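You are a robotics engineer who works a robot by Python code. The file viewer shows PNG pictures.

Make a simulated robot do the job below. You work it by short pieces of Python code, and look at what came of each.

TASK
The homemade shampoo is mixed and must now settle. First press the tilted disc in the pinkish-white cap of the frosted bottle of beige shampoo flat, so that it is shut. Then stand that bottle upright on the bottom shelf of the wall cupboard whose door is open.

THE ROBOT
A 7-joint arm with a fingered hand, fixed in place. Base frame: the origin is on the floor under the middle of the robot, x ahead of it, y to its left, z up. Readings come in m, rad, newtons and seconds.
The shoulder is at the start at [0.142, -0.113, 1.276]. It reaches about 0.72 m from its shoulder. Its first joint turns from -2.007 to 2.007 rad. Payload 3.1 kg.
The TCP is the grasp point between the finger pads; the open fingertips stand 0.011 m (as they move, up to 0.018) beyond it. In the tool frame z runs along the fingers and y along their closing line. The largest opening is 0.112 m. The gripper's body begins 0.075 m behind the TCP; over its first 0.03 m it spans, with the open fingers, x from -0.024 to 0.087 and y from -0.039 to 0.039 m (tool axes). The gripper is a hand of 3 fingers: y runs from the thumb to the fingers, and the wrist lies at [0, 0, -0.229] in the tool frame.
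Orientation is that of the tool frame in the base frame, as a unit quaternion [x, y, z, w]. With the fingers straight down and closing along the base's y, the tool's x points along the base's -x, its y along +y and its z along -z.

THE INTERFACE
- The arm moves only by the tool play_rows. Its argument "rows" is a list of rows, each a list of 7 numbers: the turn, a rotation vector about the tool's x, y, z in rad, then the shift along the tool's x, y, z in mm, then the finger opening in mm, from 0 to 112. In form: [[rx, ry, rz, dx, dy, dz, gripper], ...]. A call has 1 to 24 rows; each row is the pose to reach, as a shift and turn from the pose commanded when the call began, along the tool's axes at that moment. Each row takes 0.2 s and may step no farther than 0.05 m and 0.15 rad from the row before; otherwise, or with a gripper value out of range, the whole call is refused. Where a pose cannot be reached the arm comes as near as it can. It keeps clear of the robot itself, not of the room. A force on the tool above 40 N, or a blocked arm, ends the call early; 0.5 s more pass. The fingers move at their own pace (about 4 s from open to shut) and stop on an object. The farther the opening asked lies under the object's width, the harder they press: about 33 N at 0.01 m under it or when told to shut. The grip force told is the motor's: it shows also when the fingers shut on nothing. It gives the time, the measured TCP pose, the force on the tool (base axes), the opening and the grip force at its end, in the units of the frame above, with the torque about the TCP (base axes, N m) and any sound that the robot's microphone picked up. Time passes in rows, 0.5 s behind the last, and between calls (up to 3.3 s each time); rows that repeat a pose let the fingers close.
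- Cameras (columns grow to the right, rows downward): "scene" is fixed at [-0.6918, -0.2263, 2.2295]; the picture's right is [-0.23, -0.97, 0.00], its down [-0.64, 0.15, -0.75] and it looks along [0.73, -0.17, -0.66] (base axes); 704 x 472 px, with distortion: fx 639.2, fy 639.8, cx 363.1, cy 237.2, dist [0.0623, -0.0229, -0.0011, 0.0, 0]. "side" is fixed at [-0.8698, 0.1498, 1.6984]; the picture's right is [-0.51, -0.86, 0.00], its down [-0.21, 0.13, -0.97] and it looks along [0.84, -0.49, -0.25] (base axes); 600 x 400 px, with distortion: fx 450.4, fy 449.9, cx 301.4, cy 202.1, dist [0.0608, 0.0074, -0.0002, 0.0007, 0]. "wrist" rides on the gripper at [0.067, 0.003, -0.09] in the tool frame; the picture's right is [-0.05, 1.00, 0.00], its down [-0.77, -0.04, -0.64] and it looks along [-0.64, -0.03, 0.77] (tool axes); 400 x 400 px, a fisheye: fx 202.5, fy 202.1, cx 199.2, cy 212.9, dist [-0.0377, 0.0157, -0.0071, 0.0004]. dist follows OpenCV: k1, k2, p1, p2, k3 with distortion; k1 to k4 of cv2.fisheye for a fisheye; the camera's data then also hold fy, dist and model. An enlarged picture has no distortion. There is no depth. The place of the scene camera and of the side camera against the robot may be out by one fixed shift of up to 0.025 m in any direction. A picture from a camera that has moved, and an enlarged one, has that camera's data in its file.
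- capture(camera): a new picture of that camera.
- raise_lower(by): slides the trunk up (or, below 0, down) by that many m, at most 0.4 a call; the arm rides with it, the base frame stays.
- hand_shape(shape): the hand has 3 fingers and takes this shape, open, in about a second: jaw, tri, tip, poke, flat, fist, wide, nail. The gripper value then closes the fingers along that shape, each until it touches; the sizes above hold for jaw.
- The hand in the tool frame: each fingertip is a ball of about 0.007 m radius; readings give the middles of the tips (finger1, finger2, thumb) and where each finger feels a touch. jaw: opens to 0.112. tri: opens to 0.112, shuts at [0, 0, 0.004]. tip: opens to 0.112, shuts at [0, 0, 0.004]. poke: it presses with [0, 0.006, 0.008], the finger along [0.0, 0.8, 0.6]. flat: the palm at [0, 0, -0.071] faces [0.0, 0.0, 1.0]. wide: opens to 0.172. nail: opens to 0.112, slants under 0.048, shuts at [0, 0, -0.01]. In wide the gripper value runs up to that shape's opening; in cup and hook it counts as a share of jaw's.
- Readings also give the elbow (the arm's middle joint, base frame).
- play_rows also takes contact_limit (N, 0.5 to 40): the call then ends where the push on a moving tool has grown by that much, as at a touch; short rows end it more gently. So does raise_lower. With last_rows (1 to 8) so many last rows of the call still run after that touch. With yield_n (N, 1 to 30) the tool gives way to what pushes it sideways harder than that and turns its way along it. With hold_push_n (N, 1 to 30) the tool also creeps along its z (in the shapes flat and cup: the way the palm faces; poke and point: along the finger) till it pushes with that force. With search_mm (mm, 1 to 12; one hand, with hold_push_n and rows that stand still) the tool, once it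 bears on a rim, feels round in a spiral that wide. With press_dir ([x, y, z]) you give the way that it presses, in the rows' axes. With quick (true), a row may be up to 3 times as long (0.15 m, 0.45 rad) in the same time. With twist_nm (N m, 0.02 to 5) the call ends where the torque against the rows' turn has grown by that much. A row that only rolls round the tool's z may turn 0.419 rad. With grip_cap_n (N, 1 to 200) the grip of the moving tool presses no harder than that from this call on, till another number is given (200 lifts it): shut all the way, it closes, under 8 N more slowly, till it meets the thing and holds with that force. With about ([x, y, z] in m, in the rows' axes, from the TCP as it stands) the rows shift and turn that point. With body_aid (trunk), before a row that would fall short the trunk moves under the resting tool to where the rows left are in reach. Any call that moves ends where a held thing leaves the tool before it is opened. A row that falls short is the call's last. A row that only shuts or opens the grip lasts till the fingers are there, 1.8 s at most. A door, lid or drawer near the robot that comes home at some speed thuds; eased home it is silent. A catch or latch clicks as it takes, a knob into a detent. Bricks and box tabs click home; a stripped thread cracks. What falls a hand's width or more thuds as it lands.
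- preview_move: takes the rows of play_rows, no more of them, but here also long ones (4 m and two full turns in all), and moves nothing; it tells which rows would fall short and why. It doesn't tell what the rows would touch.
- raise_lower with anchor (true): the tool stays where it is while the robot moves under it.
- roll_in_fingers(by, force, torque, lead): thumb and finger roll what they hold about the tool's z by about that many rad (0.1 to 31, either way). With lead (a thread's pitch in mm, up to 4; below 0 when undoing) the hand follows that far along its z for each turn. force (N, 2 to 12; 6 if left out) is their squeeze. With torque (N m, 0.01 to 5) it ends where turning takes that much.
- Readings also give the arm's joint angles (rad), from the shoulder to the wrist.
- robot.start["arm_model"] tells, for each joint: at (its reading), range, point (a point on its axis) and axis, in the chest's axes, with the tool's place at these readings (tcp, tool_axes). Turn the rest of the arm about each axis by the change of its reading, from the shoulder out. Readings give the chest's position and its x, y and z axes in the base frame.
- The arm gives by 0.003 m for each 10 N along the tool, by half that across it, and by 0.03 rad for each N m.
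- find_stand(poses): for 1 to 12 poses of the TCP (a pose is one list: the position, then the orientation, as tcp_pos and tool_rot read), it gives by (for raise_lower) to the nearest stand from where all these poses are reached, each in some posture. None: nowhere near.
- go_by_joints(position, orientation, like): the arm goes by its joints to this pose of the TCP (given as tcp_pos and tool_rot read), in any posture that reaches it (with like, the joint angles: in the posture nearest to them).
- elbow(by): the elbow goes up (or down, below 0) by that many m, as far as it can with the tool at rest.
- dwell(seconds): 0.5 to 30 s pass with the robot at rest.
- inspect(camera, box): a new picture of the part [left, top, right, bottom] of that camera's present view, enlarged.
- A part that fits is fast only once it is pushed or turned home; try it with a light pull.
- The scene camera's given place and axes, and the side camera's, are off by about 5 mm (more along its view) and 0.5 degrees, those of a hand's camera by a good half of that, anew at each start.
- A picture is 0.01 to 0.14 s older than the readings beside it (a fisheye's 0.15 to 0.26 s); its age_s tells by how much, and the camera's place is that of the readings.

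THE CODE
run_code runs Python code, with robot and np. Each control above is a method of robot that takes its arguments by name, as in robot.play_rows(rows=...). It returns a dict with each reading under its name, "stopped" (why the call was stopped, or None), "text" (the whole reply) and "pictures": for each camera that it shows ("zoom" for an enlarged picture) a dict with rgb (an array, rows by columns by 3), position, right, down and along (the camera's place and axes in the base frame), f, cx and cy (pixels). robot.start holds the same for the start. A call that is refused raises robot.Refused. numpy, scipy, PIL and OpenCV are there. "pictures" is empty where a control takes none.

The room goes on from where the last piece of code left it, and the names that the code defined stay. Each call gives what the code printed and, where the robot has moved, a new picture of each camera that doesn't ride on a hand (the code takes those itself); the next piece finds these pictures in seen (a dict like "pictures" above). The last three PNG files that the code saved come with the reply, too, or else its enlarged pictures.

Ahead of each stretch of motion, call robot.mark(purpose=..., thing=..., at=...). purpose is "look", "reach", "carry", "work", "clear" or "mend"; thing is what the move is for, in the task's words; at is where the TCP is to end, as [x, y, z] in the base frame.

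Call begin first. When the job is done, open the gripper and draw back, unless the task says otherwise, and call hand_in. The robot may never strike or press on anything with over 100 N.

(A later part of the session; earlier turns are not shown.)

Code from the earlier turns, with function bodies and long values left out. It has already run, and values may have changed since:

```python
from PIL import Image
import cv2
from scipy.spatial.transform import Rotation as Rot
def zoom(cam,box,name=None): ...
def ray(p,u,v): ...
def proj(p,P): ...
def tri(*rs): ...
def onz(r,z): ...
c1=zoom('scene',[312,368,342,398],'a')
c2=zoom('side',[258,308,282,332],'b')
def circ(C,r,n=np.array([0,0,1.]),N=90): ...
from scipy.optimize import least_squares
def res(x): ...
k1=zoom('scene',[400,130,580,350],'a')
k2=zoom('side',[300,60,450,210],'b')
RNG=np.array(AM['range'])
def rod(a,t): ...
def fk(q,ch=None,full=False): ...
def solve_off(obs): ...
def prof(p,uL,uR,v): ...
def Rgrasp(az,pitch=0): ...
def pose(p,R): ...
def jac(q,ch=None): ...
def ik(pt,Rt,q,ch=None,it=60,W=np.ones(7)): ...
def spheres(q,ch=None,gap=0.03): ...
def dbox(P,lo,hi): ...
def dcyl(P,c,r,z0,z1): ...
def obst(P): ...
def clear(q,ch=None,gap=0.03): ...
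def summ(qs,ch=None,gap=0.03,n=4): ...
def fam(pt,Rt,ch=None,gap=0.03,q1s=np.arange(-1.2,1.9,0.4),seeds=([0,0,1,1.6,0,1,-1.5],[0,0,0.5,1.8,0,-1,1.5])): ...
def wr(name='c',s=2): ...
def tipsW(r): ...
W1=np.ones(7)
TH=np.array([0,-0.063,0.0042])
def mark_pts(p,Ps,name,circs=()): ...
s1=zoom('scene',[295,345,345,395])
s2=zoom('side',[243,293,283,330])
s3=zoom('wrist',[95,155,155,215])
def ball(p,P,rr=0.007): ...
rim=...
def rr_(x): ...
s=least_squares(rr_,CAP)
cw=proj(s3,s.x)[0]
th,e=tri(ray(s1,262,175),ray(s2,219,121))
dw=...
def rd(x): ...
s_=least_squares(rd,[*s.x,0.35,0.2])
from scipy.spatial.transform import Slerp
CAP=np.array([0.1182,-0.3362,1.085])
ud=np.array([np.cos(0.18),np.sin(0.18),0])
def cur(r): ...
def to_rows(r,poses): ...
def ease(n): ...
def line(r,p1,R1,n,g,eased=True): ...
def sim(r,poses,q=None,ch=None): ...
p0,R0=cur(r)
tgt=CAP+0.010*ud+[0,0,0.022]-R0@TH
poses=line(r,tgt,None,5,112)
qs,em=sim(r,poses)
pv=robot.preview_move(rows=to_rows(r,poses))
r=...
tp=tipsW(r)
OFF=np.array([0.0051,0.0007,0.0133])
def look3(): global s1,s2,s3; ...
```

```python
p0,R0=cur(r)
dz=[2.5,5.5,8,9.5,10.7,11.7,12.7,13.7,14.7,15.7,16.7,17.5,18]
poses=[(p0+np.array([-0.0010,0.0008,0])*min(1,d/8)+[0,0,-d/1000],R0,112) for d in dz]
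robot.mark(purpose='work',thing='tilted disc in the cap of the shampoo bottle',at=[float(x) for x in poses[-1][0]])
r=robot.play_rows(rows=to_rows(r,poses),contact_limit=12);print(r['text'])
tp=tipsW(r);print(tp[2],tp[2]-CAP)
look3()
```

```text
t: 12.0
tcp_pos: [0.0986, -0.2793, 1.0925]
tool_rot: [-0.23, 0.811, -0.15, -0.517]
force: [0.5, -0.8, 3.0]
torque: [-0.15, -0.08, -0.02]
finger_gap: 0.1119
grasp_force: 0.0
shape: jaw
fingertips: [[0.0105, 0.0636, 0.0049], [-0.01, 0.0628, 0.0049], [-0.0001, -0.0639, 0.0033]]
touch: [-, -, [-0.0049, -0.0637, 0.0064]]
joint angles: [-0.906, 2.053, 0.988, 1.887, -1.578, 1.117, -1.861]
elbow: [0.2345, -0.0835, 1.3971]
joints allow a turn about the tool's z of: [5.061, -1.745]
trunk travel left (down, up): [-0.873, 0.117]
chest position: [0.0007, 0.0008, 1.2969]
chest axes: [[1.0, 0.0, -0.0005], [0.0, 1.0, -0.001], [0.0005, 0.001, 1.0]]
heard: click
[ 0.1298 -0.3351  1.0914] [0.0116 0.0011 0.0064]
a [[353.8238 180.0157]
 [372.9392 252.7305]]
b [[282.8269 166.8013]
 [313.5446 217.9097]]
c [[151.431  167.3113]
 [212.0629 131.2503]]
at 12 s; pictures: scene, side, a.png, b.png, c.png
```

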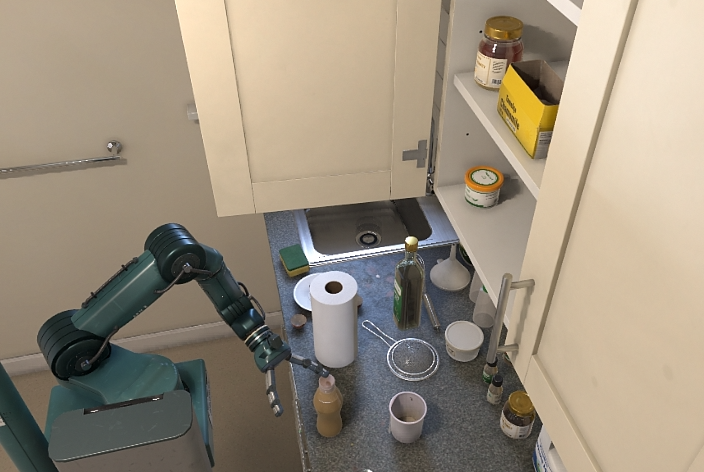

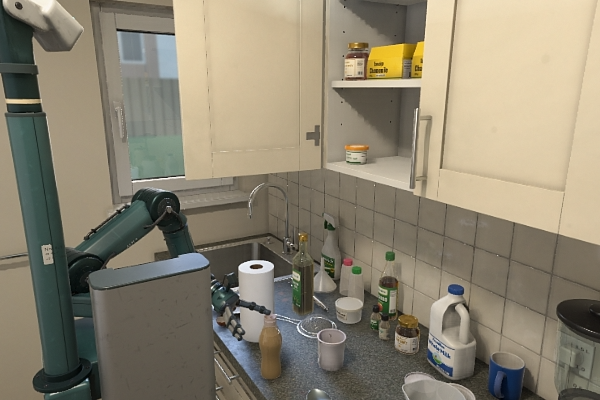

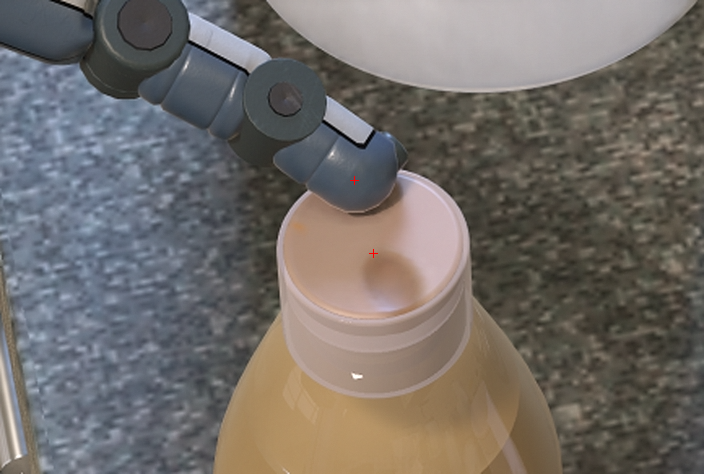

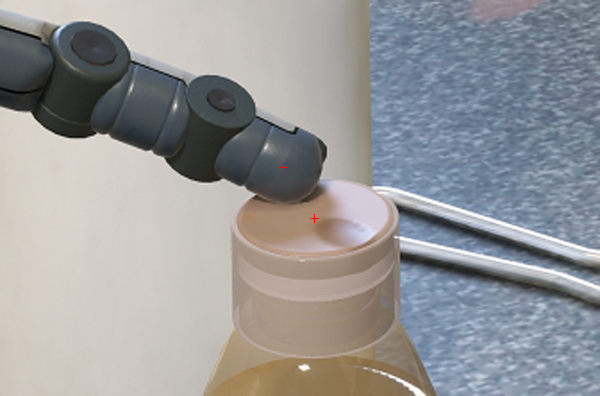

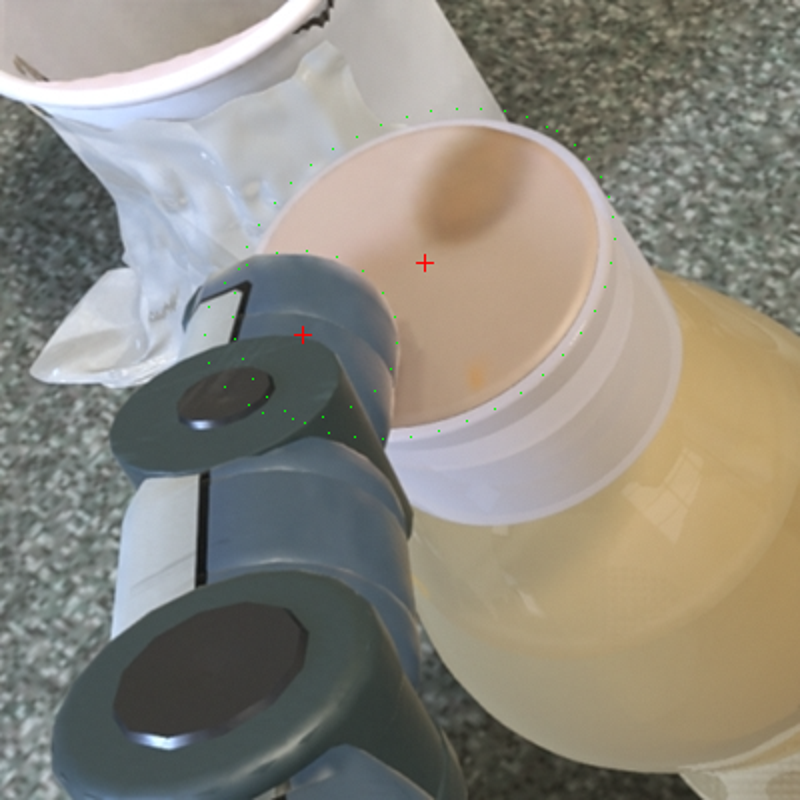

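```python
from scipy.interpolate import CubicSpline,PchipInterpolator
B=np.array([0.1185,-0.3362])
def path(keys,n,g=112,tail=0.2):
    K=np.array(keys,float)
    d=np.sqrt(np.sum(np.diff(K[:,:3],axis=0)**2,1)+np.sum((np.radians(np.diff(K[:,3:5],axis=0))*0.12)**2,1))
    s=np.r_[0,np.cumsum(d)];s/=s[-1];sp=PchipInterpolator(s,K)
    t=(np.arange(n)+0.5)/n;v=np.minimum(1,np.minimum(t,1-t)/tail+0.08);u=np.cumsum(v);u/=u[-1]
    gs=np.broadcast_to(g,(n,))
    return [(k[:3],Rgrasp(k[3],k[4]),gg) for k,gg in zip(sp(u),gs)]
def azp(R):z=R[:,2];return [np.degrees(np.arctan2(z[1],z[0])),np.degrees(-np.arcsin(z[2]))]
Rg=Rgrasp(-130,0);fv=Rg[:2,2];yv=Rg[:2,1]
def G(f,y,z,az,pit):return [*(B+f*fv+y*yv),z,az,pit]
p0,R0=cur(r)
keys=[[*p0,*azp(R0)],[p0[0]+0.002,p0[1]-0.001,1.103,-148,25],G(-0.040,0.022,1.104,-144,23),G(-0.045,0.004,1.065,-138,18),G(-0.042,0,1.005,-132,11),G(-0.026,0,0.976,-130,8),G(0.001,0,0.971,-130,8)]
poses=path(keys,20)
zs=[0.913,0.92,0.962,0.985,1.012,1.04,1.062,1.064,1.085];rs=[0.029,0.0295,0.026,0.028,0.0325,0.027,0.0175,0.0172,0.0172]
zz=np.linspace(0.913,1.085,100);rr=np.interp(zz,zs,rs);PR=np.r_[np.c_[rr,zz],np.c_[np.linspace(0,0.0172,10),np.full(10,1.085)]]
hand=[]
for x_,s_ in((0.01,1),(-0.01,1),(0,-1)):
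    for t in np.linspace(0,1,6):hand.append([x_,s_*(0.063-0.035*t),0.004-0.075*t,0.007+0.005*(t>0)])
hand+= [[0,0,-0.09,0.025],[0.067,0,-0.09,0.025]];hand=np.array(hand)
def dbot(p,R):
    P=hand[:,:3]@R.T+p;a=np.c_[np.linalg.norm(P[:,:2]-B,axis=1),P[:,2]]
    return (np.linalg.norm(a[:,None]-PR[None],axis=2).min(1)-hand[:,3]).min()
qs,em=sim(r,poses)
for (p,R,g),q in zip(poses,qs):print(p,np.round(azp(R)),round(dbot(p,R),3),np.round(q,2))
def sweep(r,poses,q1s,gap=0.06,ch=None,qi=None,n=3):
    ch=np.array(r['chest position']) if ch is None else ch
    for q1 in q1s:
        q=np.array(r['joint angles'] if qi is None else qi,float);ok=[];bad=[]
        for a_ in np.linspace(q[0],q1,8):
            q[0]=a_;q,e=ik(poses[0][0],poses[0][1],q,ch,40,W1)
        for i,(p,R,g) in enumerate(poses):
            q,e=ik(p,R,q,ch,60,W1);ok.append(q)
            if e>2e-3:bad.append(i)
        print(q1,'bad',bad,np.round(q,2),summ(ok,ch,gap,n))
sweep(r,poses,[-0.9,-0.6,-0.3,0,0.4],0.11)
print(robot.preview_move(rows=to_rows(r,poses))['text'])
```

```text
[ 0.0988 -0.2794  1.0959] [-148.   25.] 0.002 [-0.9   2.04  0.98  1.88 -1.56  1.12 -1.88]
[ 0.1    -0.28    1.1021] [-148.   25.] 0.008 [-0.9   2.04  0.95  1.89 -1.55  1.12 -1.9 ]
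[ 0.1044 -0.2819  1.1034] [-148.   25.] 0.01 [-0.89  2.02  0.95  1.88 -1.55  1.12 -1.91]
[ 0.117  -0.2871  1.1039] [-146.   24.] 0.015 [-0.89  1.99  0.97  1.86 -1.55  1.14 -1.92]
[ 0.128  -0.2917  1.104 ] [-144.   23.] 0.025 [-0.9   1.97  0.99  1.84 -1.56  1.15 -1.92]
[ 0.1345 -0.2944  1.0982] [-142.   22.] 0.03 [-0.9   1.96  1.03  1.82 -1.59  1.17 -1.89]
[ 0.1401 -0.2966  1.0859] [-140.   20.] 0.036 [-0.91  1.95  1.09  1.78 -1.63  1.19 -1.85]
[ 0.1436 -0.2984  1.0718] [-139.   19.] 0.04 [-0.91  1.94  1.17  1.75 -1.67  1.21 -1.81]
[ 0.1446 -0.2997  1.0597] [-137.   17.] 0.037 [-0.91  1.94  1.23  1.72 -1.7   1.24 -1.77]
[ 0.1449 -0.3006  1.0477] [-136.   16.] 0.035 [-0.91  1.94  1.29  1.69 -1.74  1.26 -1.74]
[ 0.1452 -0.3014  1.0353] [-135.   14.] 0.034 [-0.91  1.93  1.36  1.65 -1.78  1.29 -1.7 ]
[ 0.1454 -0.3021  1.0229] [-134.   13.] 0.032 [-0.9   1.93  1.43  1.6  -1.81  1.32 -1.68]
[ 0.1455 -0.3032  1.0108] [-132.   12.] 0.031 [-0.89  1.92  1.5   1.55 -1.84  1.34 -1.66]
[ 0.145  -0.3052  0.9989] [-132.   10.] 0.031 [-0.87  1.91  1.57  1.5  -1.87  1.37 -1.64]
[ 0.1413 -0.3095  0.9859] [-131.    9.] 0.029 [-0.84  1.9   1.65  1.43 -1.91  1.4  -1.63]
[ 0.1361 -0.3152  0.9768] [-130.    8.] 0.026 [-0.81  1.9   1.7   1.38 -1.96  1.41 -1.63]
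[ 0.1301 -0.3224  0.9733] [-130.    8.] 0.022 [-0.79  1.92  1.72  1.36 -1.99  1.4  -1.63]
[ 0.1242 -0.3295  0.9716] [-130.    8.] 0.019 [-0.77  1.93  1.73  1.34 -2.03  1.4  -1.64]
[ 0.1199 -0.3346  0.9711] [-130.    8.] 0.015 [-0.75  1.94  1.73  1.33 -2.05  1.39 -1.64]
[ 0.1179 -0.337   0.971 ] [-130.    8.] 0.014 [-0.74  1.94  1.73  1.33 -2.06  1.39 -1.65]
-0.9 bad [] [-0.9   2.07  1.76  1.2  -2.01  1.35 -1.74] [(0.038, 'trunk', 'upper', 19), (0.042, 'counter', 'hand', 19), (0.044, 'door', 'fore', 1)]
-0.6 bad [] [-0.6   1.82  1.71  1.43 -2.09  1.43 -1.56] [(0.025, 'door', 'elbow', 0), (0.042, 'counter', 'hand', 19), (0.055, 'trunk', 'upper', 19)]
-0.3 bad [] [-0.3   1.54  1.71  1.63 -2.13  1.53 -1.41] [(-0.011, 'door', 'elbow', 1), (0.039, 'dhandle', 'elbow', 0), (0.042, 'counter', 'hand', 19)]
0 bad [] [ 0.    1.2   1.73  1.78 -2.09  1.61 -1.25] [(-0.028, 'door', 'elbow', 2), (0.006, 'dhandle', 'elbow', 2), (0.042, 'counter', 'hand', 19)]
0.4 bad [0, 1, 2, 3, 4] [ 0.4   0.57  1.78  1.9  -1.88  1.59 -1.05] [(-0.008, 'door', 'elbow', 2), (-0.003, 'dhandle', 'elbow', 3), (0.042, 'counter', 'hand', 19)]
every row is in reach
fingertips at the last pose, as now bent (base frame): [[0.064, -0.3, 0.978], [0.066, -0.298, 0.958], [0.164, -0.379, 0.967]]
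at 12 s; pictures: scene, side
```

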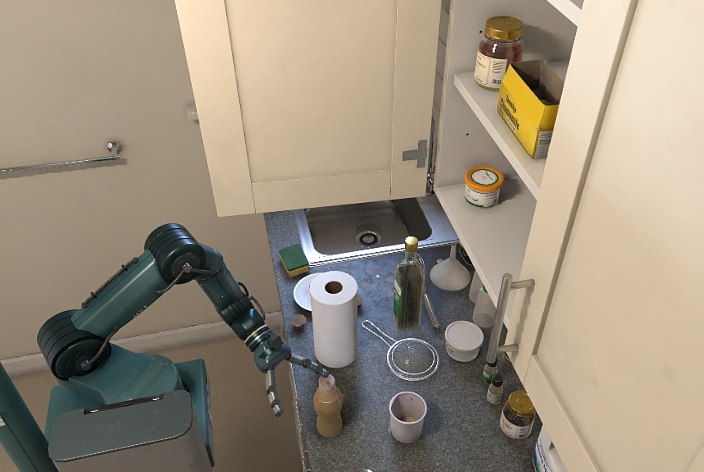

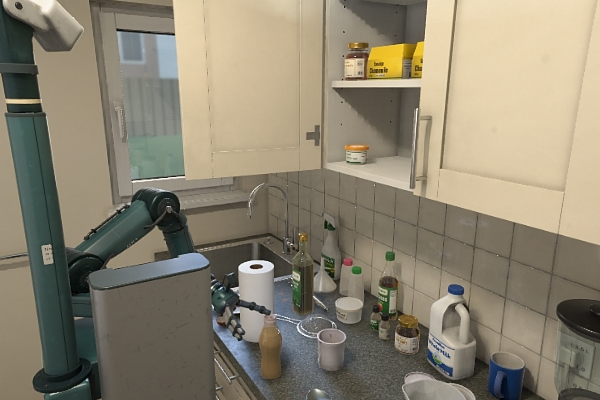

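```python
g=np.r_[np.full(15,112),106,100,94,88,82]
poses=path(keys,20,g)
robot.mark(purpose='reach',thing='frosted bottle of beige shampoo',at=[float(x) for x in poses[-1][0]])
r=robot.play_rows(rows=to_rows(r,poses));print(r['text'])
tp=tipsW(r);print(tp)
s1=zoom('scene',[280,355,370,450],'a');s2=zoom('side',[240,305,300,385],'b');w3=wr()
```

```text
t: 16.5
tcp_pos: [0.1174, -0.3367, 0.9663]
tool_rot: [-0.322, 0.683, -0.278, -0.594]
force: [-0.4, 0.3, -1.6]
torque: [0.0, 0.0, -0.01]
finger_gap: 0.0873
grasp_force: 2.5
shape: jaw
fingertips: [[0.0099, 0.0479, 0.0052], [-0.0103, 0.0477, 0.0048], [-0.0003, -0.0485, 0.0041]]
joint angles: [-0.754, 1.958, 1.735, 1.33, -2.07, 1.391, -1.641]
elbow: [0.2444, -0.1118, 1.2251]
joints allow a turn about the tool's z of: [1.745, -1.745]
trunk travel left (down, up): [-0.873, 0.117]
chest position: [0.0009, 0.0011, 1.2951]
chest axes: [[1.0, 0.0, -0.0005], [0.0, 1.0, -0.0008], [0.0005, 0.0008, 1.0]]
[[ 0.0764 -0.3112  0.9755]
 [ 0.0785 -0.3088  0.9556]
 [ 0.1522 -0.3707  0.9653]]
at 16 s; pictures: scene, side, a.png, b.png, c.png
```

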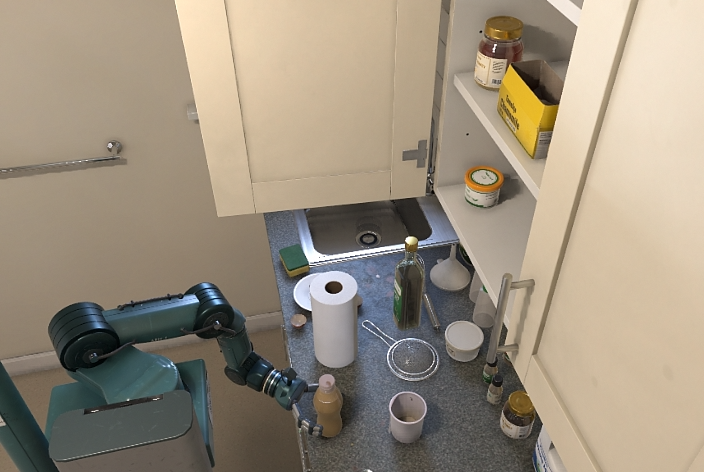

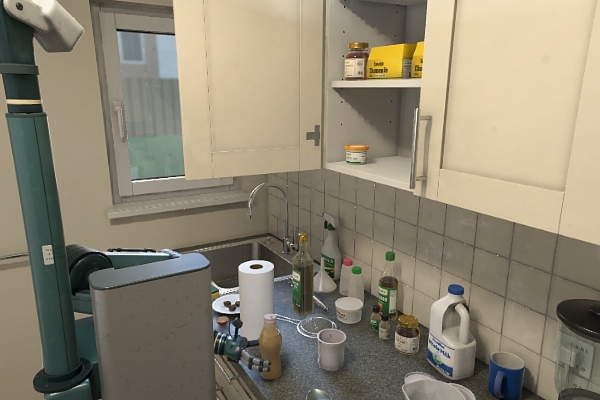

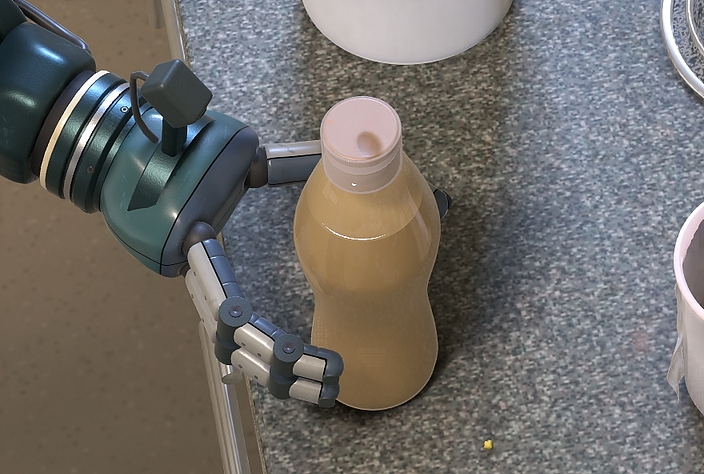

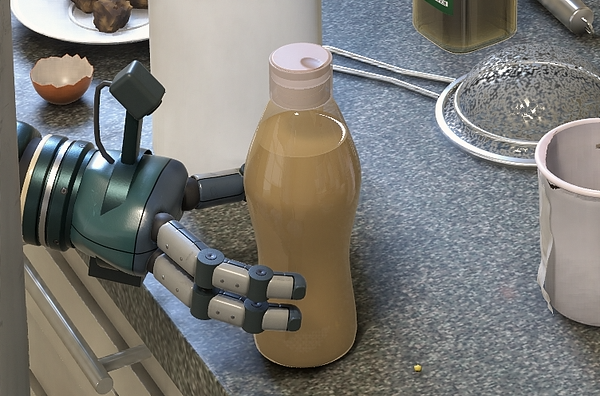

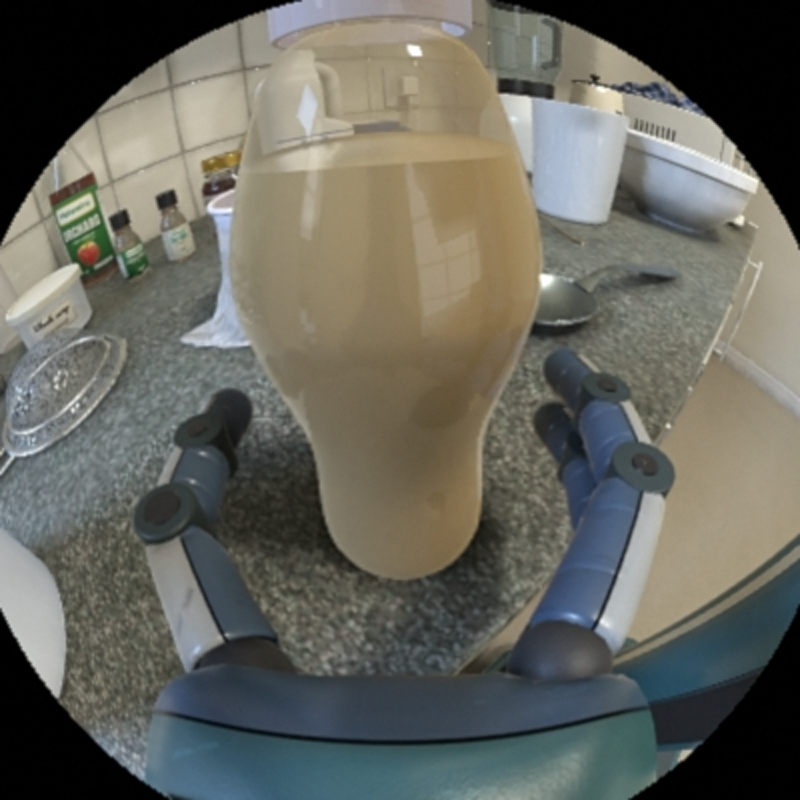

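```python
robot.mark(purpose='reach',thing='frosted bottle of beige shampoo',at=r['tcp_pos'])
r=robot.play_rows(rows=[[0,0,0,0,0,0,30]],grip_cap_n=22);print(r['text'])
rg=r
s1=zoom('scene',[280,355,370,450],'a');s2=zoom('side',[240,305,300,385],'b');w3=wr()
```

```text
t: 18.1
tcp_pos: [0.1169, -0.3374, 0.9669]
tool_rot: [-0.322, 0.683, -0.278, -0.594]
force: [-0.6, -0.4, -0.3]
mean force: [-0.28, -0.16, -0.09]
torque: [-0.01, 0.02, -0.01]
finger_gap: 0.0429
grasp_force: 21.9
shape: jaw
fingertips: [[0.0102, 0.0254, 0.0037], [-0.0109, 0.0252, 0.0039], [0.0001, -0.0315, 0.0031]]
touch: [[0.0101, 0.0217, 0.0029], [-0.0101, 0.0217, 0.0027], [0.0004, -0.0279, 0.0009]]
joint angles: [-0.754, 1.96, 1.733, 1.332, -2.072, 1.391, -1.639]
elbow: [0.2444, -0.1118, 1.2251]
joints allow a turn about the tool's z of: [1.745, -1.745]
trunk travel left (down, up): [-0.873, 0.117]
chest position: [0.001, 0.0008, 1.2949]
chest axes: [[1.0, 0.0, -0.0005], [0.0, 1.0, -0.0006], [0.0005, 0.0006, 1.0]]
at 18 s; pictures: scene, side, a.png, b.png, c.png
```

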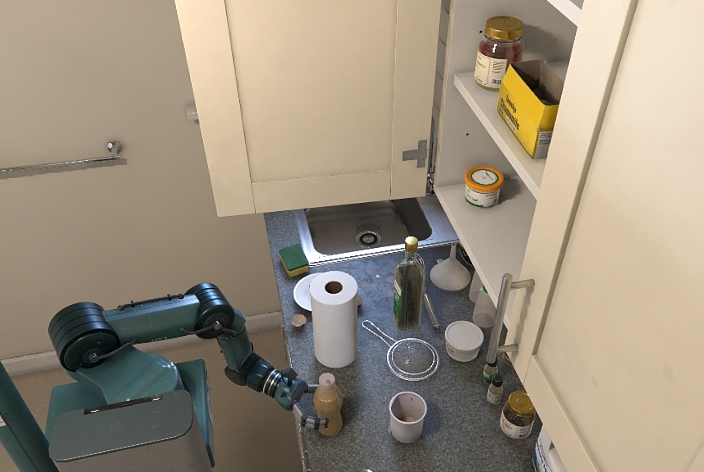

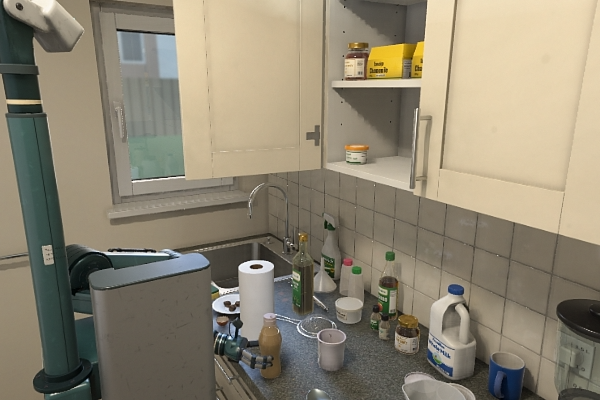

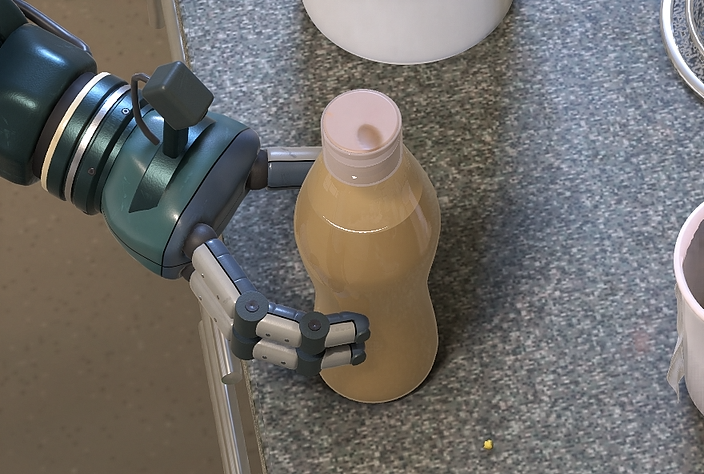

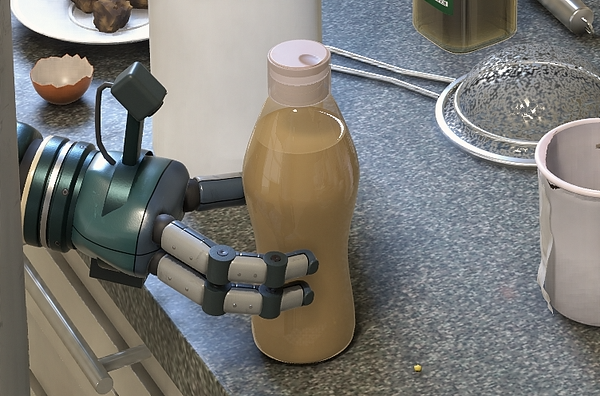

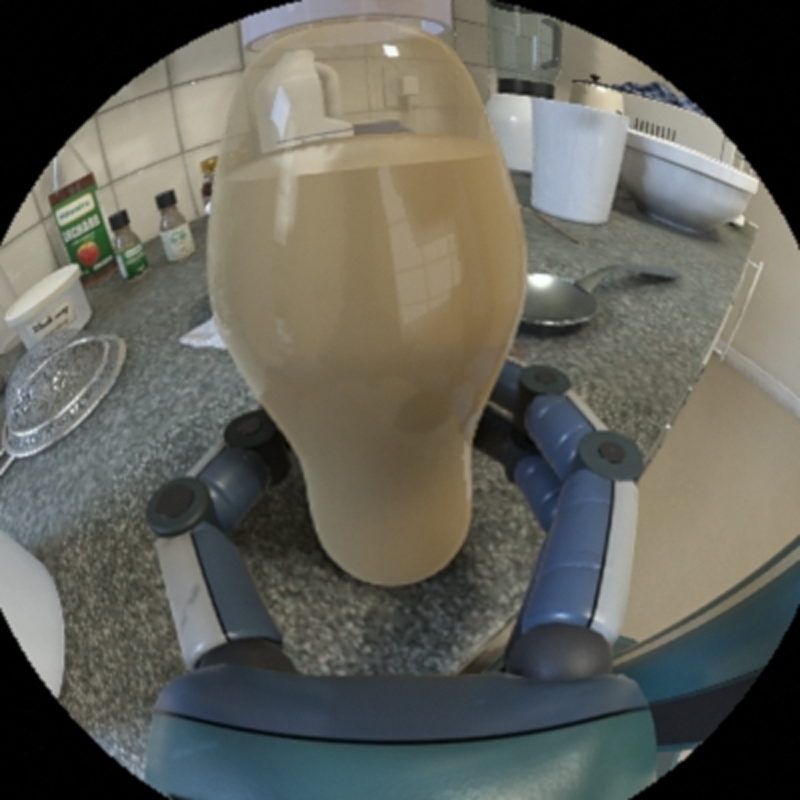

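```python
p0,R0=cur(r);print(azp(R0),R0[2])
ch1=np.array(r['chest position'])+[0,0,0.11]
az0,pit0=azp(R0)
def carry_keys(p):
    return [[*p,az0,pit0],[0.055,-0.385,1.12,-130,pit0],[0.0,-0.44,1.22,-130,pit0],[-0.015,-0.47,1.36,-128,pit0],[-0.005,-0.49,1.49,-123,pit0],[0.005,-0.515,1.54,-120,pit0]]
poses=path(carry_keys(p0+[0,0,0.11]),24,30)
poses2=path([[0.005,-0.515,1.54,-120,pit0],[0.02,-0.68,1.538,-114,pit0]],10,30)
qs,em=sim(r,poses+poses2,ch=ch1);print(em)
for (p,R,g),q in list(zip(poses+poses2,qs))[::2]:print(p,np.round(q,2),summ([q],ch1,0.06,2))
sweep(r,poses+poses2,[-0.4,0,0.4,0.8,1.2],0.06,ch1)
```

```text
[np.float64(-129.67826321431212), np.float64(8.048539275565883)] [ 0.9901  0.0028 -0.14  ]
9.929074814037833e-06
[ 0.1129 -0.3403  1.0787] [-0.74  1.97  1.73  1.33 -2.09  1.39 -1.65] [(0.047, 'trunk', 'upper', 0), (0.083, 'door', 'elbow', 0)]
[ 0.0919 -0.3556  1.0901] [-0.73  2.04  1.69  1.35 -2.17  1.37 -1.66] [(0.039, 'trunk', 'elbow', 0), (0.071, 'door', 'elbow', 0)]
[ 0.0589 -0.3816  1.1159] [-0.7   2.15  1.59  1.4  -2.29  1.33 -1.69] [(0.041, 'trunk', 'elbow', 0), (0.056, 'door', 'elbow', 0)]
[ 0.0292 -0.4084  1.1533] [-0.68  2.23  1.46  1.44 -2.38  1.25 -1.74] [(0.048, 'door', 'elbow', 0), (0.051, 'trunk', 'fore', 0)]
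[ 0.0058 -0.4322  1.1993] [-0.66  2.28  1.31  1.47 -2.43  1.15 -1.8 ] [(0.049, 'door', 'elbow', 0), (0.068, 'trunk', 'fore', 0)]
[-0.0051 -0.4481  1.2484] [-0.64  2.3   1.16  1.51 -2.43  1.06 -1.87] [(0.056, 'door', 'elbow', 0), (0.079, 'trunk', 'upper', 0)]
[-0.0121 -0.4597  1.3024] [-0.63  2.32  1.    1.55 -2.42  0.95 -1.95] [(0.064, 'door', 'elbow', 0), (0.089, 'trunk', 'upper', 0)]
[-0.015  -0.4695  1.3573] [-0.61  2.31  0.85  1.56 -2.39  0.83 -2.05] [(0.071, 'door', 'elbow', 0), (0.098, 'trunk', 'upper', 0)]
[-0.0129 -0.4772  1.4121] [-0.56  2.28  0.71  1.55 -2.34  0.7  -2.17] [(0.071, 'door', 'fore', 0), (0.086, 'shelf0', 'fing', 0)]
[-0.0078 -0.4848  1.4665] [-0.48  2.22  0.58  1.52 -2.26  0.55 -2.31] [(0.071, 'door', 'fore', 0), (0.074, 'shelf0', 'fing', 0)]
[-0.0014 -0.4987  1.5122] [-0.33  2.11  0.48  1.48 -2.14  0.42 -2.48] [(0.066, 'door', 'fore', 0), (0.076, 'shelf0', 'fing', 0)]
[ 0.004  -0.5123  1.5357] [-0.21  2.    0.43  1.45 -2.04  0.34 -2.6 ] [(0.06, 'door', 'fore', 0), (0.082, 'shelf0', 'fing', 0)]
[ 0.0056 -0.5215  1.5399] [-0.15  1.95  0.43  1.42 -2.01  0.32 -2.64] [(0.058, 'door', 'fore', 0), (0.08, 'shelf0', 'fing', 0)]
[ 0.0089 -0.5578  1.5395] [ 0.    1.79  0.49  1.33 -1.95  0.29 -2.71] [(0.043, 'door', 'elbow', 0), (0.064, 'shelf0', 'fing', 0)]
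[ 0.0125 -0.5975  1.539 ] [ 0.19  1.59  0.54  1.25 -1.87  0.27 -2.8 ] [(0.037, 'door', 'elbow', 0), (0.061, 'shelf0', 'fing', 0)]
[ 0.0161 -0.6372  1.5385] [ 0.4   1.36  0.59  1.18 -1.78  0.26 -2.89] [(0.042, 'door', 'elbow', 0), (0.049, 'shelf1', 'cam', 0)]
[ 0.0194 -0.6735  1.5381] [ 0.6   1.12  0.62  1.12 -1.68  0.26 -2.99] [(0.038, 'shelf1', 'cam', 0), (0.048, 'door', 'upper', 0)]
-0.4 bad [25, 26, 27, 28, 29, 30, 31, 32, 33] [-0.4   2.13  1.    0.64 -1.69  0.21 -3.  ] [(0.033, 'door', 'elbow', 6), (0.034, 'shelf0', 'fing', 33), (0.059, 'trunk', 'upper', 3)]
0 bad [28, 29, 30, 31, 32, 33] [ 0.    1.77  0.96  0.68 -1.69  0.2  -3.  ] [(0.021, 'door', 'upper', 3), (0.039, 'shelf0', 'fing', 33), (0.054, 'tub', 'fing', 33)]
0.4 bad [31, 32, 33] [ 0.4   1.35  0.77  0.94 -1.68  0.23 -3.  ] [(0.022, 'door', 'upper', 2), (0.045, 'shelf0', 'hand', 33), (0.045, 'shelf1', 'cam', 31)]
0.8 bad [] [ 0.8   0.89  0.53  1.27 -1.86  0.31 -2.8 ] [(0.021, 'door', 'upper', 4), (0.038, 'shelf1', 'cam', 32), (0.051, 'dhandle', 'upper', 1)]
1.2 bad [11, 12, 13, 14, 15, 16, 17, 18] [ 1.2   0.36  0.38  1.52 -1.94  0.45 -2.68] [(0.004, 'door', 'elbow', 7), (0.038, 'shelf1', 'cam', 32), (0.048, 'trunk', 'upper', 0)]
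at 18 s; pictures: none, as the robot has not moved
```

```python
def sim2(r,poses,q=None,ch=None,mg=0.3):
    q=np.array(r['joint angles']) if q is None else q;ch=np.array(r['chest position']) if ch is None else ch;out=[];em=0
    for p,R,g in poses:
        q,e=ik(p,R,q,ch)
        _,_,J=jac(q,ch);n=np.linalg.svd(J)[2][-1]
        gq=-np.maximum(q-(RNG[:,1]-mg),0)+np.maximum(RNG[:,0]+mg-q,0)
        q=q+n*np.clip(n@gq*1.5,-0.06,0.06);q,e=ik(p,R,q,ch);out.append(q);em=max(em,e)
    return out,em
def carry_keys(p):
    return [[*p,az0,pit0],[0.05,-0.385,1.11,-130,pit0],[-0.005,-0.44,1.21,-130,pit0],[-0.015,-0.475,1.36,-127,pit0],[0.005,-0.495,1.48,-119,pit0],[0.02,-0.52,1.538,-113,pit0]]
poses=path(carry_keys(p0+[0,0,0.11]),24,30)
poses2=path([[0.02,-0.52,1.538,-113,pit0],[0.045,-0.667,1.536,-106,pit0]],10,30)
qs,em=sim2(r,poses+poses2,ch=ch1);print(em)
for (p,R,g),q in list(zip(poses+poses2,qs))[1::2]:print(p,np.round(q,2),summ([q],ch1,0.06,2))
sweep(r,poses+poses2,[-0.4,0,0.4,0.8],0.06,ch1)
```

```text
9.762131312798004e-06
[ 0.1028 -0.3467  1.0808] [-0.73  2.    1.72  1.33 -2.13  1.38 -1.65] [(0.042, 'trunk', 'elbow', 0), (0.08, 'door', 'elbow', 0)]
[ 0.0712 -0.3684  1.0948] [-0.68  2.08  1.67  1.37 -2.26  1.36 -1.66] [(0.033, 'trunk', 'elbow', 0), (0.068, 'door', 'elbow', 0)]
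[ 0.0368 -0.3963  1.1236] [-0.57  2.13  1.55  1.45 -2.41  1.33 -1.67] [(0.049, 'trunk', 'elbow', 0), (0.053, 'door', 'elbow', 0)]
[ 0.0082 -0.4225  1.168 ] [-0.47  2.14  1.38  1.55 -2.51  1.26 -1.69] [(0.045, 'door', 'elbow', 0), (0.067, 'trunk', 'upper', 0)]
[-0.006  -0.4426  1.2177] [-0.39  2.11  1.2   1.65 -2.55  1.19 -1.73] [(0.047, 'door', 'elbow', 0), (0.079, 'trunk', 'upper', 0)]
[-0.0113 -0.457   1.2708] [-0.34  2.08  1.02  1.73 -2.57  1.1  -1.78] [(0.049, 'door', 'elbow', 0), (0.092, 'trunk', 'upper', 0)]
[-0.0145 -0.4687  1.327 ] [-0.3   2.07  0.83  1.78 -2.57  0.97 -1.85] [(0.051, 'door', 'elbow', 0), (0.102, 'trunk', 'upper', 0)]
[-0.0139 -0.4788  1.382 ] [-0.27  2.06  0.67  1.78 -2.57  0.82 -1.93] [(0.056, 'door', 'elbow', 0), (0.098, 'shelf0', 'fing', 0)]
[-0.0046 -0.4866  1.4369] [-0.25  2.05  0.53  1.76 -2.56  0.65 -2.  ] [(0.064, 'door', 'elbow', 0), (0.074, 'shelf0', 'fing', 0)]
[ 0.0071 -0.4978  1.4894] [-0.2   2.01  0.41  1.69 -2.56  0.45 -2.07] [(0.065, 'door', 'fore', 0), (0.069, 'shelf0', 'fing', 0)]
[ 0.016  -0.5128  1.5242] [-0.13  1.96  0.37  1.6  -2.55  0.3  -2.12] [(0.064, 'door', 'fore', 0), (0.076, 'shelf0', 'fing', 0)]
[ 0.02  -0.52   1.538] [-0.09  1.93  0.36  1.55 -2.55  0.24 -2.13] [(0.063, 'door', 'fore', 0), (0.081, 'shelf0', 'fing', 0)]
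[ 0.0235 -0.5405  1.5377] [-0.03  1.86  0.4   1.49 -2.54  0.21 -2.15] [(0.056, 'door', 'elbow', 0), (0.07, 'shelf0', 'fing', 0)]
[ 0.0295 -0.5758  1.5372] [ 0.09  1.73  0.47  1.38 -2.5   0.17 -2.19] [(0.042, 'door', 'elbow', 0), (0.06, 'shelf0', 'fing', 0)]
[ 0.0355 -0.6112  1.5368] [ 0.25  1.56  0.52  1.3  -2.45  0.14 -2.24] [(0.04, 'door', 'elbow', 0), (0.059, 'shelf0', 'fing', 0)]
[ 0.0415 -0.6465  1.5363] [ 0.44  1.34  0.55  1.25 -2.37  0.13 -2.33] [(0.045, 'door', 'upper', 0), (0.047, 'tub', 'fing', 0)]
[ 0.045 -0.667  1.536] [ 0.57  1.19  0.56  1.24 -2.3   0.13 -2.39] [(0.038, 'tub', 'fing', 0), (0.042, 'shelf1', 'cam', 0)]
-0.4 bad [26, 27, 28, 29, 30, 31, 32, 33] [-0.4   2.14  1.05  0.56 -1.7   0.09 -3.  ] [(0.033, 'shelf0', 'fing', 33), (0.043, 'door', 'elbow', 6), (0.051, 'tub', 'fing', 33)]
0 bad [29, 30, 31, 32, 33] [ 0.    1.78  0.91  0.74 -1.7   0.06 -3.  ] [(0.025, 'door', 'upper', 2), (0.039, 'tub', 'fing', 33), (0.044, 'shelf0', 'fing', 33)]
0.4 bad [] [ 0.4   1.37  0.68  1.04 -1.7   0.08 -3.  ] [(0.024, 'door', 'upper', 1), (0.038, 'tub', 'fing', 33), (0.043, 'shelf1', 'cam', 33)]
0.8 bad [] [ 0.8   0.91  0.43  1.46 -2.45  0.22 -2.23] [(0.023, 'door', 'upper', 0), (0.038, 'tub', 'fing', 33), (0.042, 'shelf1', 'cam', 33)]
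at 18 s; pictures: none, as the robot has not moved
```

```python
robot.mark(purpose='carry',thing='frosted bottle of beige shampoo',at=[0.015,-0.52,1.538])
r=robot.raise_lower(by=0.112);print(r['text'])
p0,R0=cur(r)
if r['stopped'] is None and r['finger_gap']>0.038:
    ks=carry_keys(p0);ks[-1]=[0.015,-0.52,1.538,-114,pit0];ks[-2][0]=0.002
    poses=path(ks,24,30)
    pv=robot.preview_move(rows=to_rows(r,poses));print(pv['text'])
    if 'every row' in pv['text']:
        r=robot.play_rows(rows=to_rows(r,poses));print(r['text'])
s1=zoom('scene',[340,130,560,350],'a');s2=zoom('side',[290,70,440,210],'b');w4=wr()
```

```text
t: 19.9
tcp_pos: [0.1171, -0.3353, 1.079]
tool_rot: [-0.321, 0.684, -0.277, -0.594]
force: [-0.2, -0.7, -2.7]
torque: [0.03, 0.0, 0.02]
finger_gap: 0.0429
grasp_force: 22.0
shape: jaw
fingertips: [[0.0102, 0.0254, 0.0037], [-0.0109, 0.0252, 0.0039], [0.0001, -0.0315, 0.0031]]
touch: [[0.01, 0.0219, 0.0027], [-0.0096, 0.0219, 0.0027], [0.0003, -0.0272, 0.0003]]
joint angles: [-0.756, 1.96, 1.731, 1.337, -2.07, 1.393, -1.639]
elbow: [0.2457, -0.1172, 1.3346]
trunk travel left (down, up): [-0.985, 0.005]
chest position: [0.0004, 0.0004, 1.4046]
chest axes: [[1.0, 0.0, -0.0008], [0.0, 1.0, -0.0003], [0.0008, 0.0003, 1.0]]
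every row is in reach
fingertips at the last pose, as now bent (base frame): [[-0.01, -0.516, 1.548], [-0.009, -0.514, 1.528], [0.043, -0.537, 1.538]]
t: 25.9
tcp_pos: [0.0147, -0.522, 1.5384]
tool_rot: [-0.411, 0.633, -0.355, -0.552]
force: [-0.3, 0.0, -3.7]
torque: [0.01, 0.04, 0.0]
finger_gap: 0.0429
grasp_force: 22.3
shape: jaw
fingertips: [[0.0102, 0.0254, 0.0037], [-0.0109, 0.0252, 0.0039], [0.0006, -0.0305, 0.0024]]
touch: [[0.0104, 0.0224, 0.0026], [-0.0112, 0.0215, 0.0021], [0.0002, -0.0266, 0.0014]]
joint angles: [-0.169, 2.0, 0.405, 1.492, -2.416, 0.243, -2.264]
elbow: [0.1655, -0.0962, 1.6138]
joints allow a turn about the tool's z of: [6.109, -1.047]
trunk travel left (down, up): [-0.985, 0.005]
chest position: [-0.0002, -0.0005, 1.4069]
chest axes: [[1.0, 0.0, -0.0003], [0.0, 1.0, 0.0003], [0.0003, -0.0003, 1.0]]
at 26 s; pictures: scene, side, a.png, b.png, c.png
```

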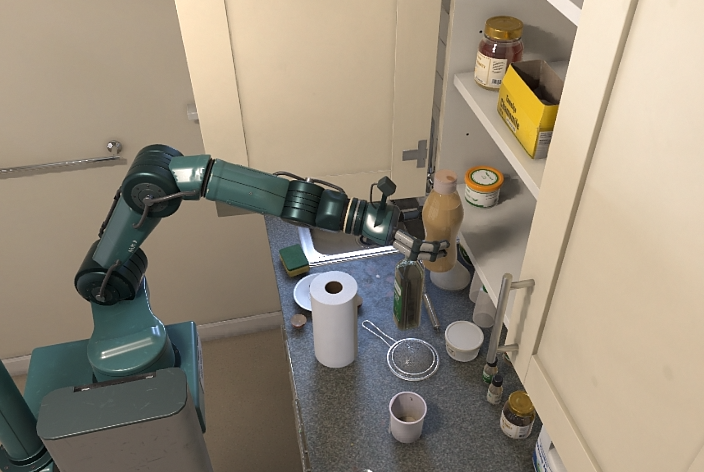

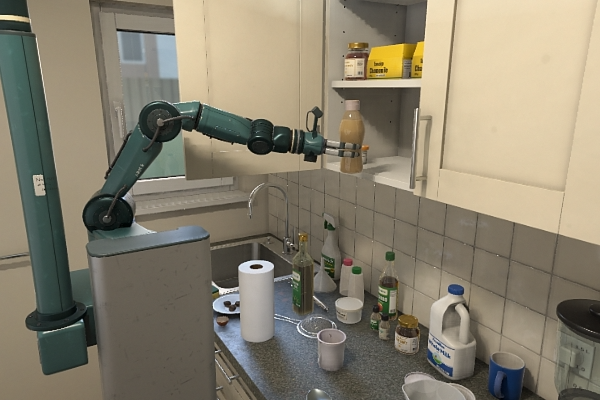

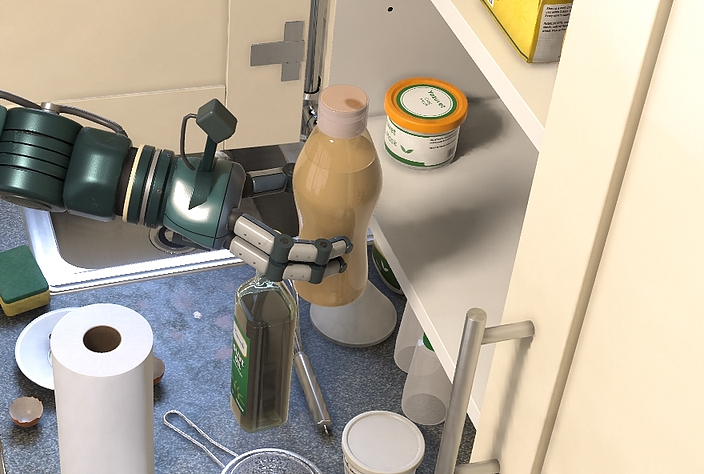

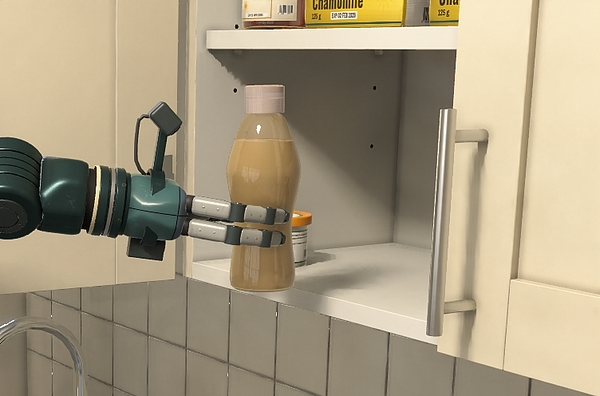

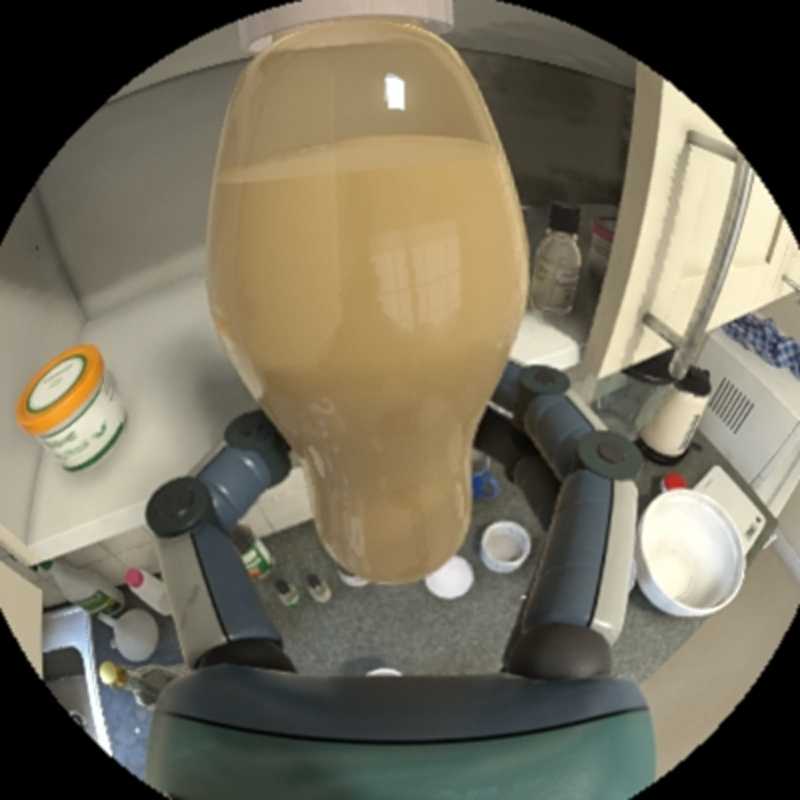

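```python
print('small bottle',onz(ray(w4,550/2,305/2),1.465),'tub',onz(ray(w4,62/2,385/2),1.517),'edge',onz(ray(w4,60/2,538/2),1.465),onz(ray(w4,280/2,490/2),1.465),onz(ray(w4,575/2,345/2),1.465))
top,e=tri(ray(s1,343.5,98),ray(s2,264.5,87));print('top',top-OFF,e)
bot,e=tri(ray(s1,333,283),ray(s2,262,284));print('bottom',bot-OFF,e)
T=np.array([0.035,-0.670,1.4645])
mark_pts(k1,[T+OFF],'a',[circ(T+OFF,0.032,N=300),circ(T+OFF,0.07,N=300)])
mark_pts(k2,[T+OFF,T+OFF+[0,0,0.172]],'b',[circ(T+OFF,0.032,N=300),circ(T+OFF,0.07,N=300)])
for uv in[(190,72),(300,72),(418,72)]:
    o,d=ray(k2,*uv);print('upper shelf underside',o+d*(-0.6035-o[1])/d[1]-OFF)
p0,R0=cur(r);print(azp(R0),R0[2])
ks=[[*p0,*azp(R0)],[0.032,-0.65,1.538,-108.5,pit0],[0.0345,-0.669,1.534,-108,pit0],[0.0345,-0.671,1.528,-108,pit0]]
poses=path(ks,12,30,0.25)
qs,em=sim2(r,poses);print(em)
for (p,R,g),q in list(zip(poses,qs)):print(p,np.round(q,2),summ([q],ch1,0.06,2))
print(robot.preview_move(rows=to_rows(r,poses))['text'])
```

```text
small bottle [-0.1649 -0.6408  1.465 ] tub [ 0.1687 -0.6498  1.517 ] edge [ 0.1989 -0.5866  1.465 ] [ 0.059  -0.5664  1.465 ] [-0.145 -0.592  1.465]
top [ 0.0312 -0.5237  1.6518] [0.0021531318033764122, 0.002153131803376355]
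bottom [ 0.0271 -0.5268  1.48  ] [0.00045249394702469303, 0.00045249394702473976]
a [[412.1824 262.3736]]
b [[347.1469 292.5358]
 [355.9018 120.0271]]
upper shelf underside [ 0.2286 -0.6042  1.6819]
upper shelf underside [ 0.0432 -0.6042  1.6823]
upper shelf underside [-0.1118 -0.6042  1.6826]
[np.float64(-114.25905843532097), np.float64(7.980376733909168)] [ 0.9903  0.0043 -0.1388]
9.030980812410703e-06
[ 0.0153 -0.5261  1.5384] [-0.14  1.97  0.41  1.48 -2.4   0.24 -2.28] [(0.063, 'door', 'fore', 0), (0.077, 'shelf0', 'fing', 0)]
[ 0.0166 -0.5356  1.5384] [-0.11  1.94  0.43  1.45 -2.4   0.22 -2.28] [(0.06, 'door', 'elbow', 0), (0.072, 'shelf0', 'fing', 0)]
[ 0.0186 -0.5505  1.5384] [-0.06  1.89  0.46  1.4  -2.39  0.2  -2.29] [(0.053, 'door', 'elbow', 0), (0.065, 'shelf0', 'fing', 0)]
[ 0.0208 -0.5668  1.5384] [ 0.    1.82  0.49  1.35 -2.37  0.18 -2.31] [(0.047, 'door', 'elbow', 0), (0.06, 'shelf0', 'fing', 0)]
[ 0.023  -0.583   1.5383] [ 0.08  1.75  0.51  1.31 -2.36  0.16 -2.33] [(0.043, 'door', 'elbow', 0), (0.058, 'shelf0', 'fing', 0)]
[ 0.0252 -0.5992  1.5383] [ 0.16  1.66  0.53  1.28 -2.33  0.15 -2.36] [(0.041, 'door', 'elbow', 0), (0.058, 'shelf0', 'fing', 0)]
[ 0.0274 -0.6153  1.5382] [ 0.24  1.57  0.55  1.26 -2.3   0.14 -2.39] [(0.042, 'door', 'elbow', 0), (0.058, 'shelf0', 'fing', 0)]
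[ 0.0295 -0.6314  1.5381] [ 0.34  1.46  0.56  1.24 -2.27  0.14 -2.42] [(0.043, 'door', 'elbow', 0), (0.057, 'shelf1', 'cam', 0)]
[ 0.0317 -0.6474  1.538 ] [ 0.44  1.35  0.56  1.24 -2.23  0.14 -2.47] [(0.045, 'door', 'upper', 0), (0.049, 'shelf1', 'cam', 0)]
[ 0.0339 -0.6635  1.5363] [ 0.54  1.23  0.57  1.23 -2.18  0.15 -2.51] [(0.044, 'shelf1', 'cam', 0), (0.046, 'tub', 'fing', 0)]
[ 0.0345 -0.6699  1.5325] [ 0.55  1.2   0.59  1.21 -2.18  0.15 -2.51] [(0.043, 'tub', 'fing', 0), (0.047, 'shelf1', 'cam', 0)]
[ 0.0345 -0.671   1.528 ] [ 0.53  1.23  0.62  1.18 -2.2   0.15 -2.49] [(0.042, 'tub', 'fing', 0), (0.046, 'shelf0', 'hand', 0)]
every row is in reach
fingertips at the last pose, as now bent (base frame): [[0.01, -0.668, 1.537], [0.011, -0.665, 1.517], [0.064, -0.683, 1.527]]
at 26 s; pictures: scene, side, a.png, b.png
```

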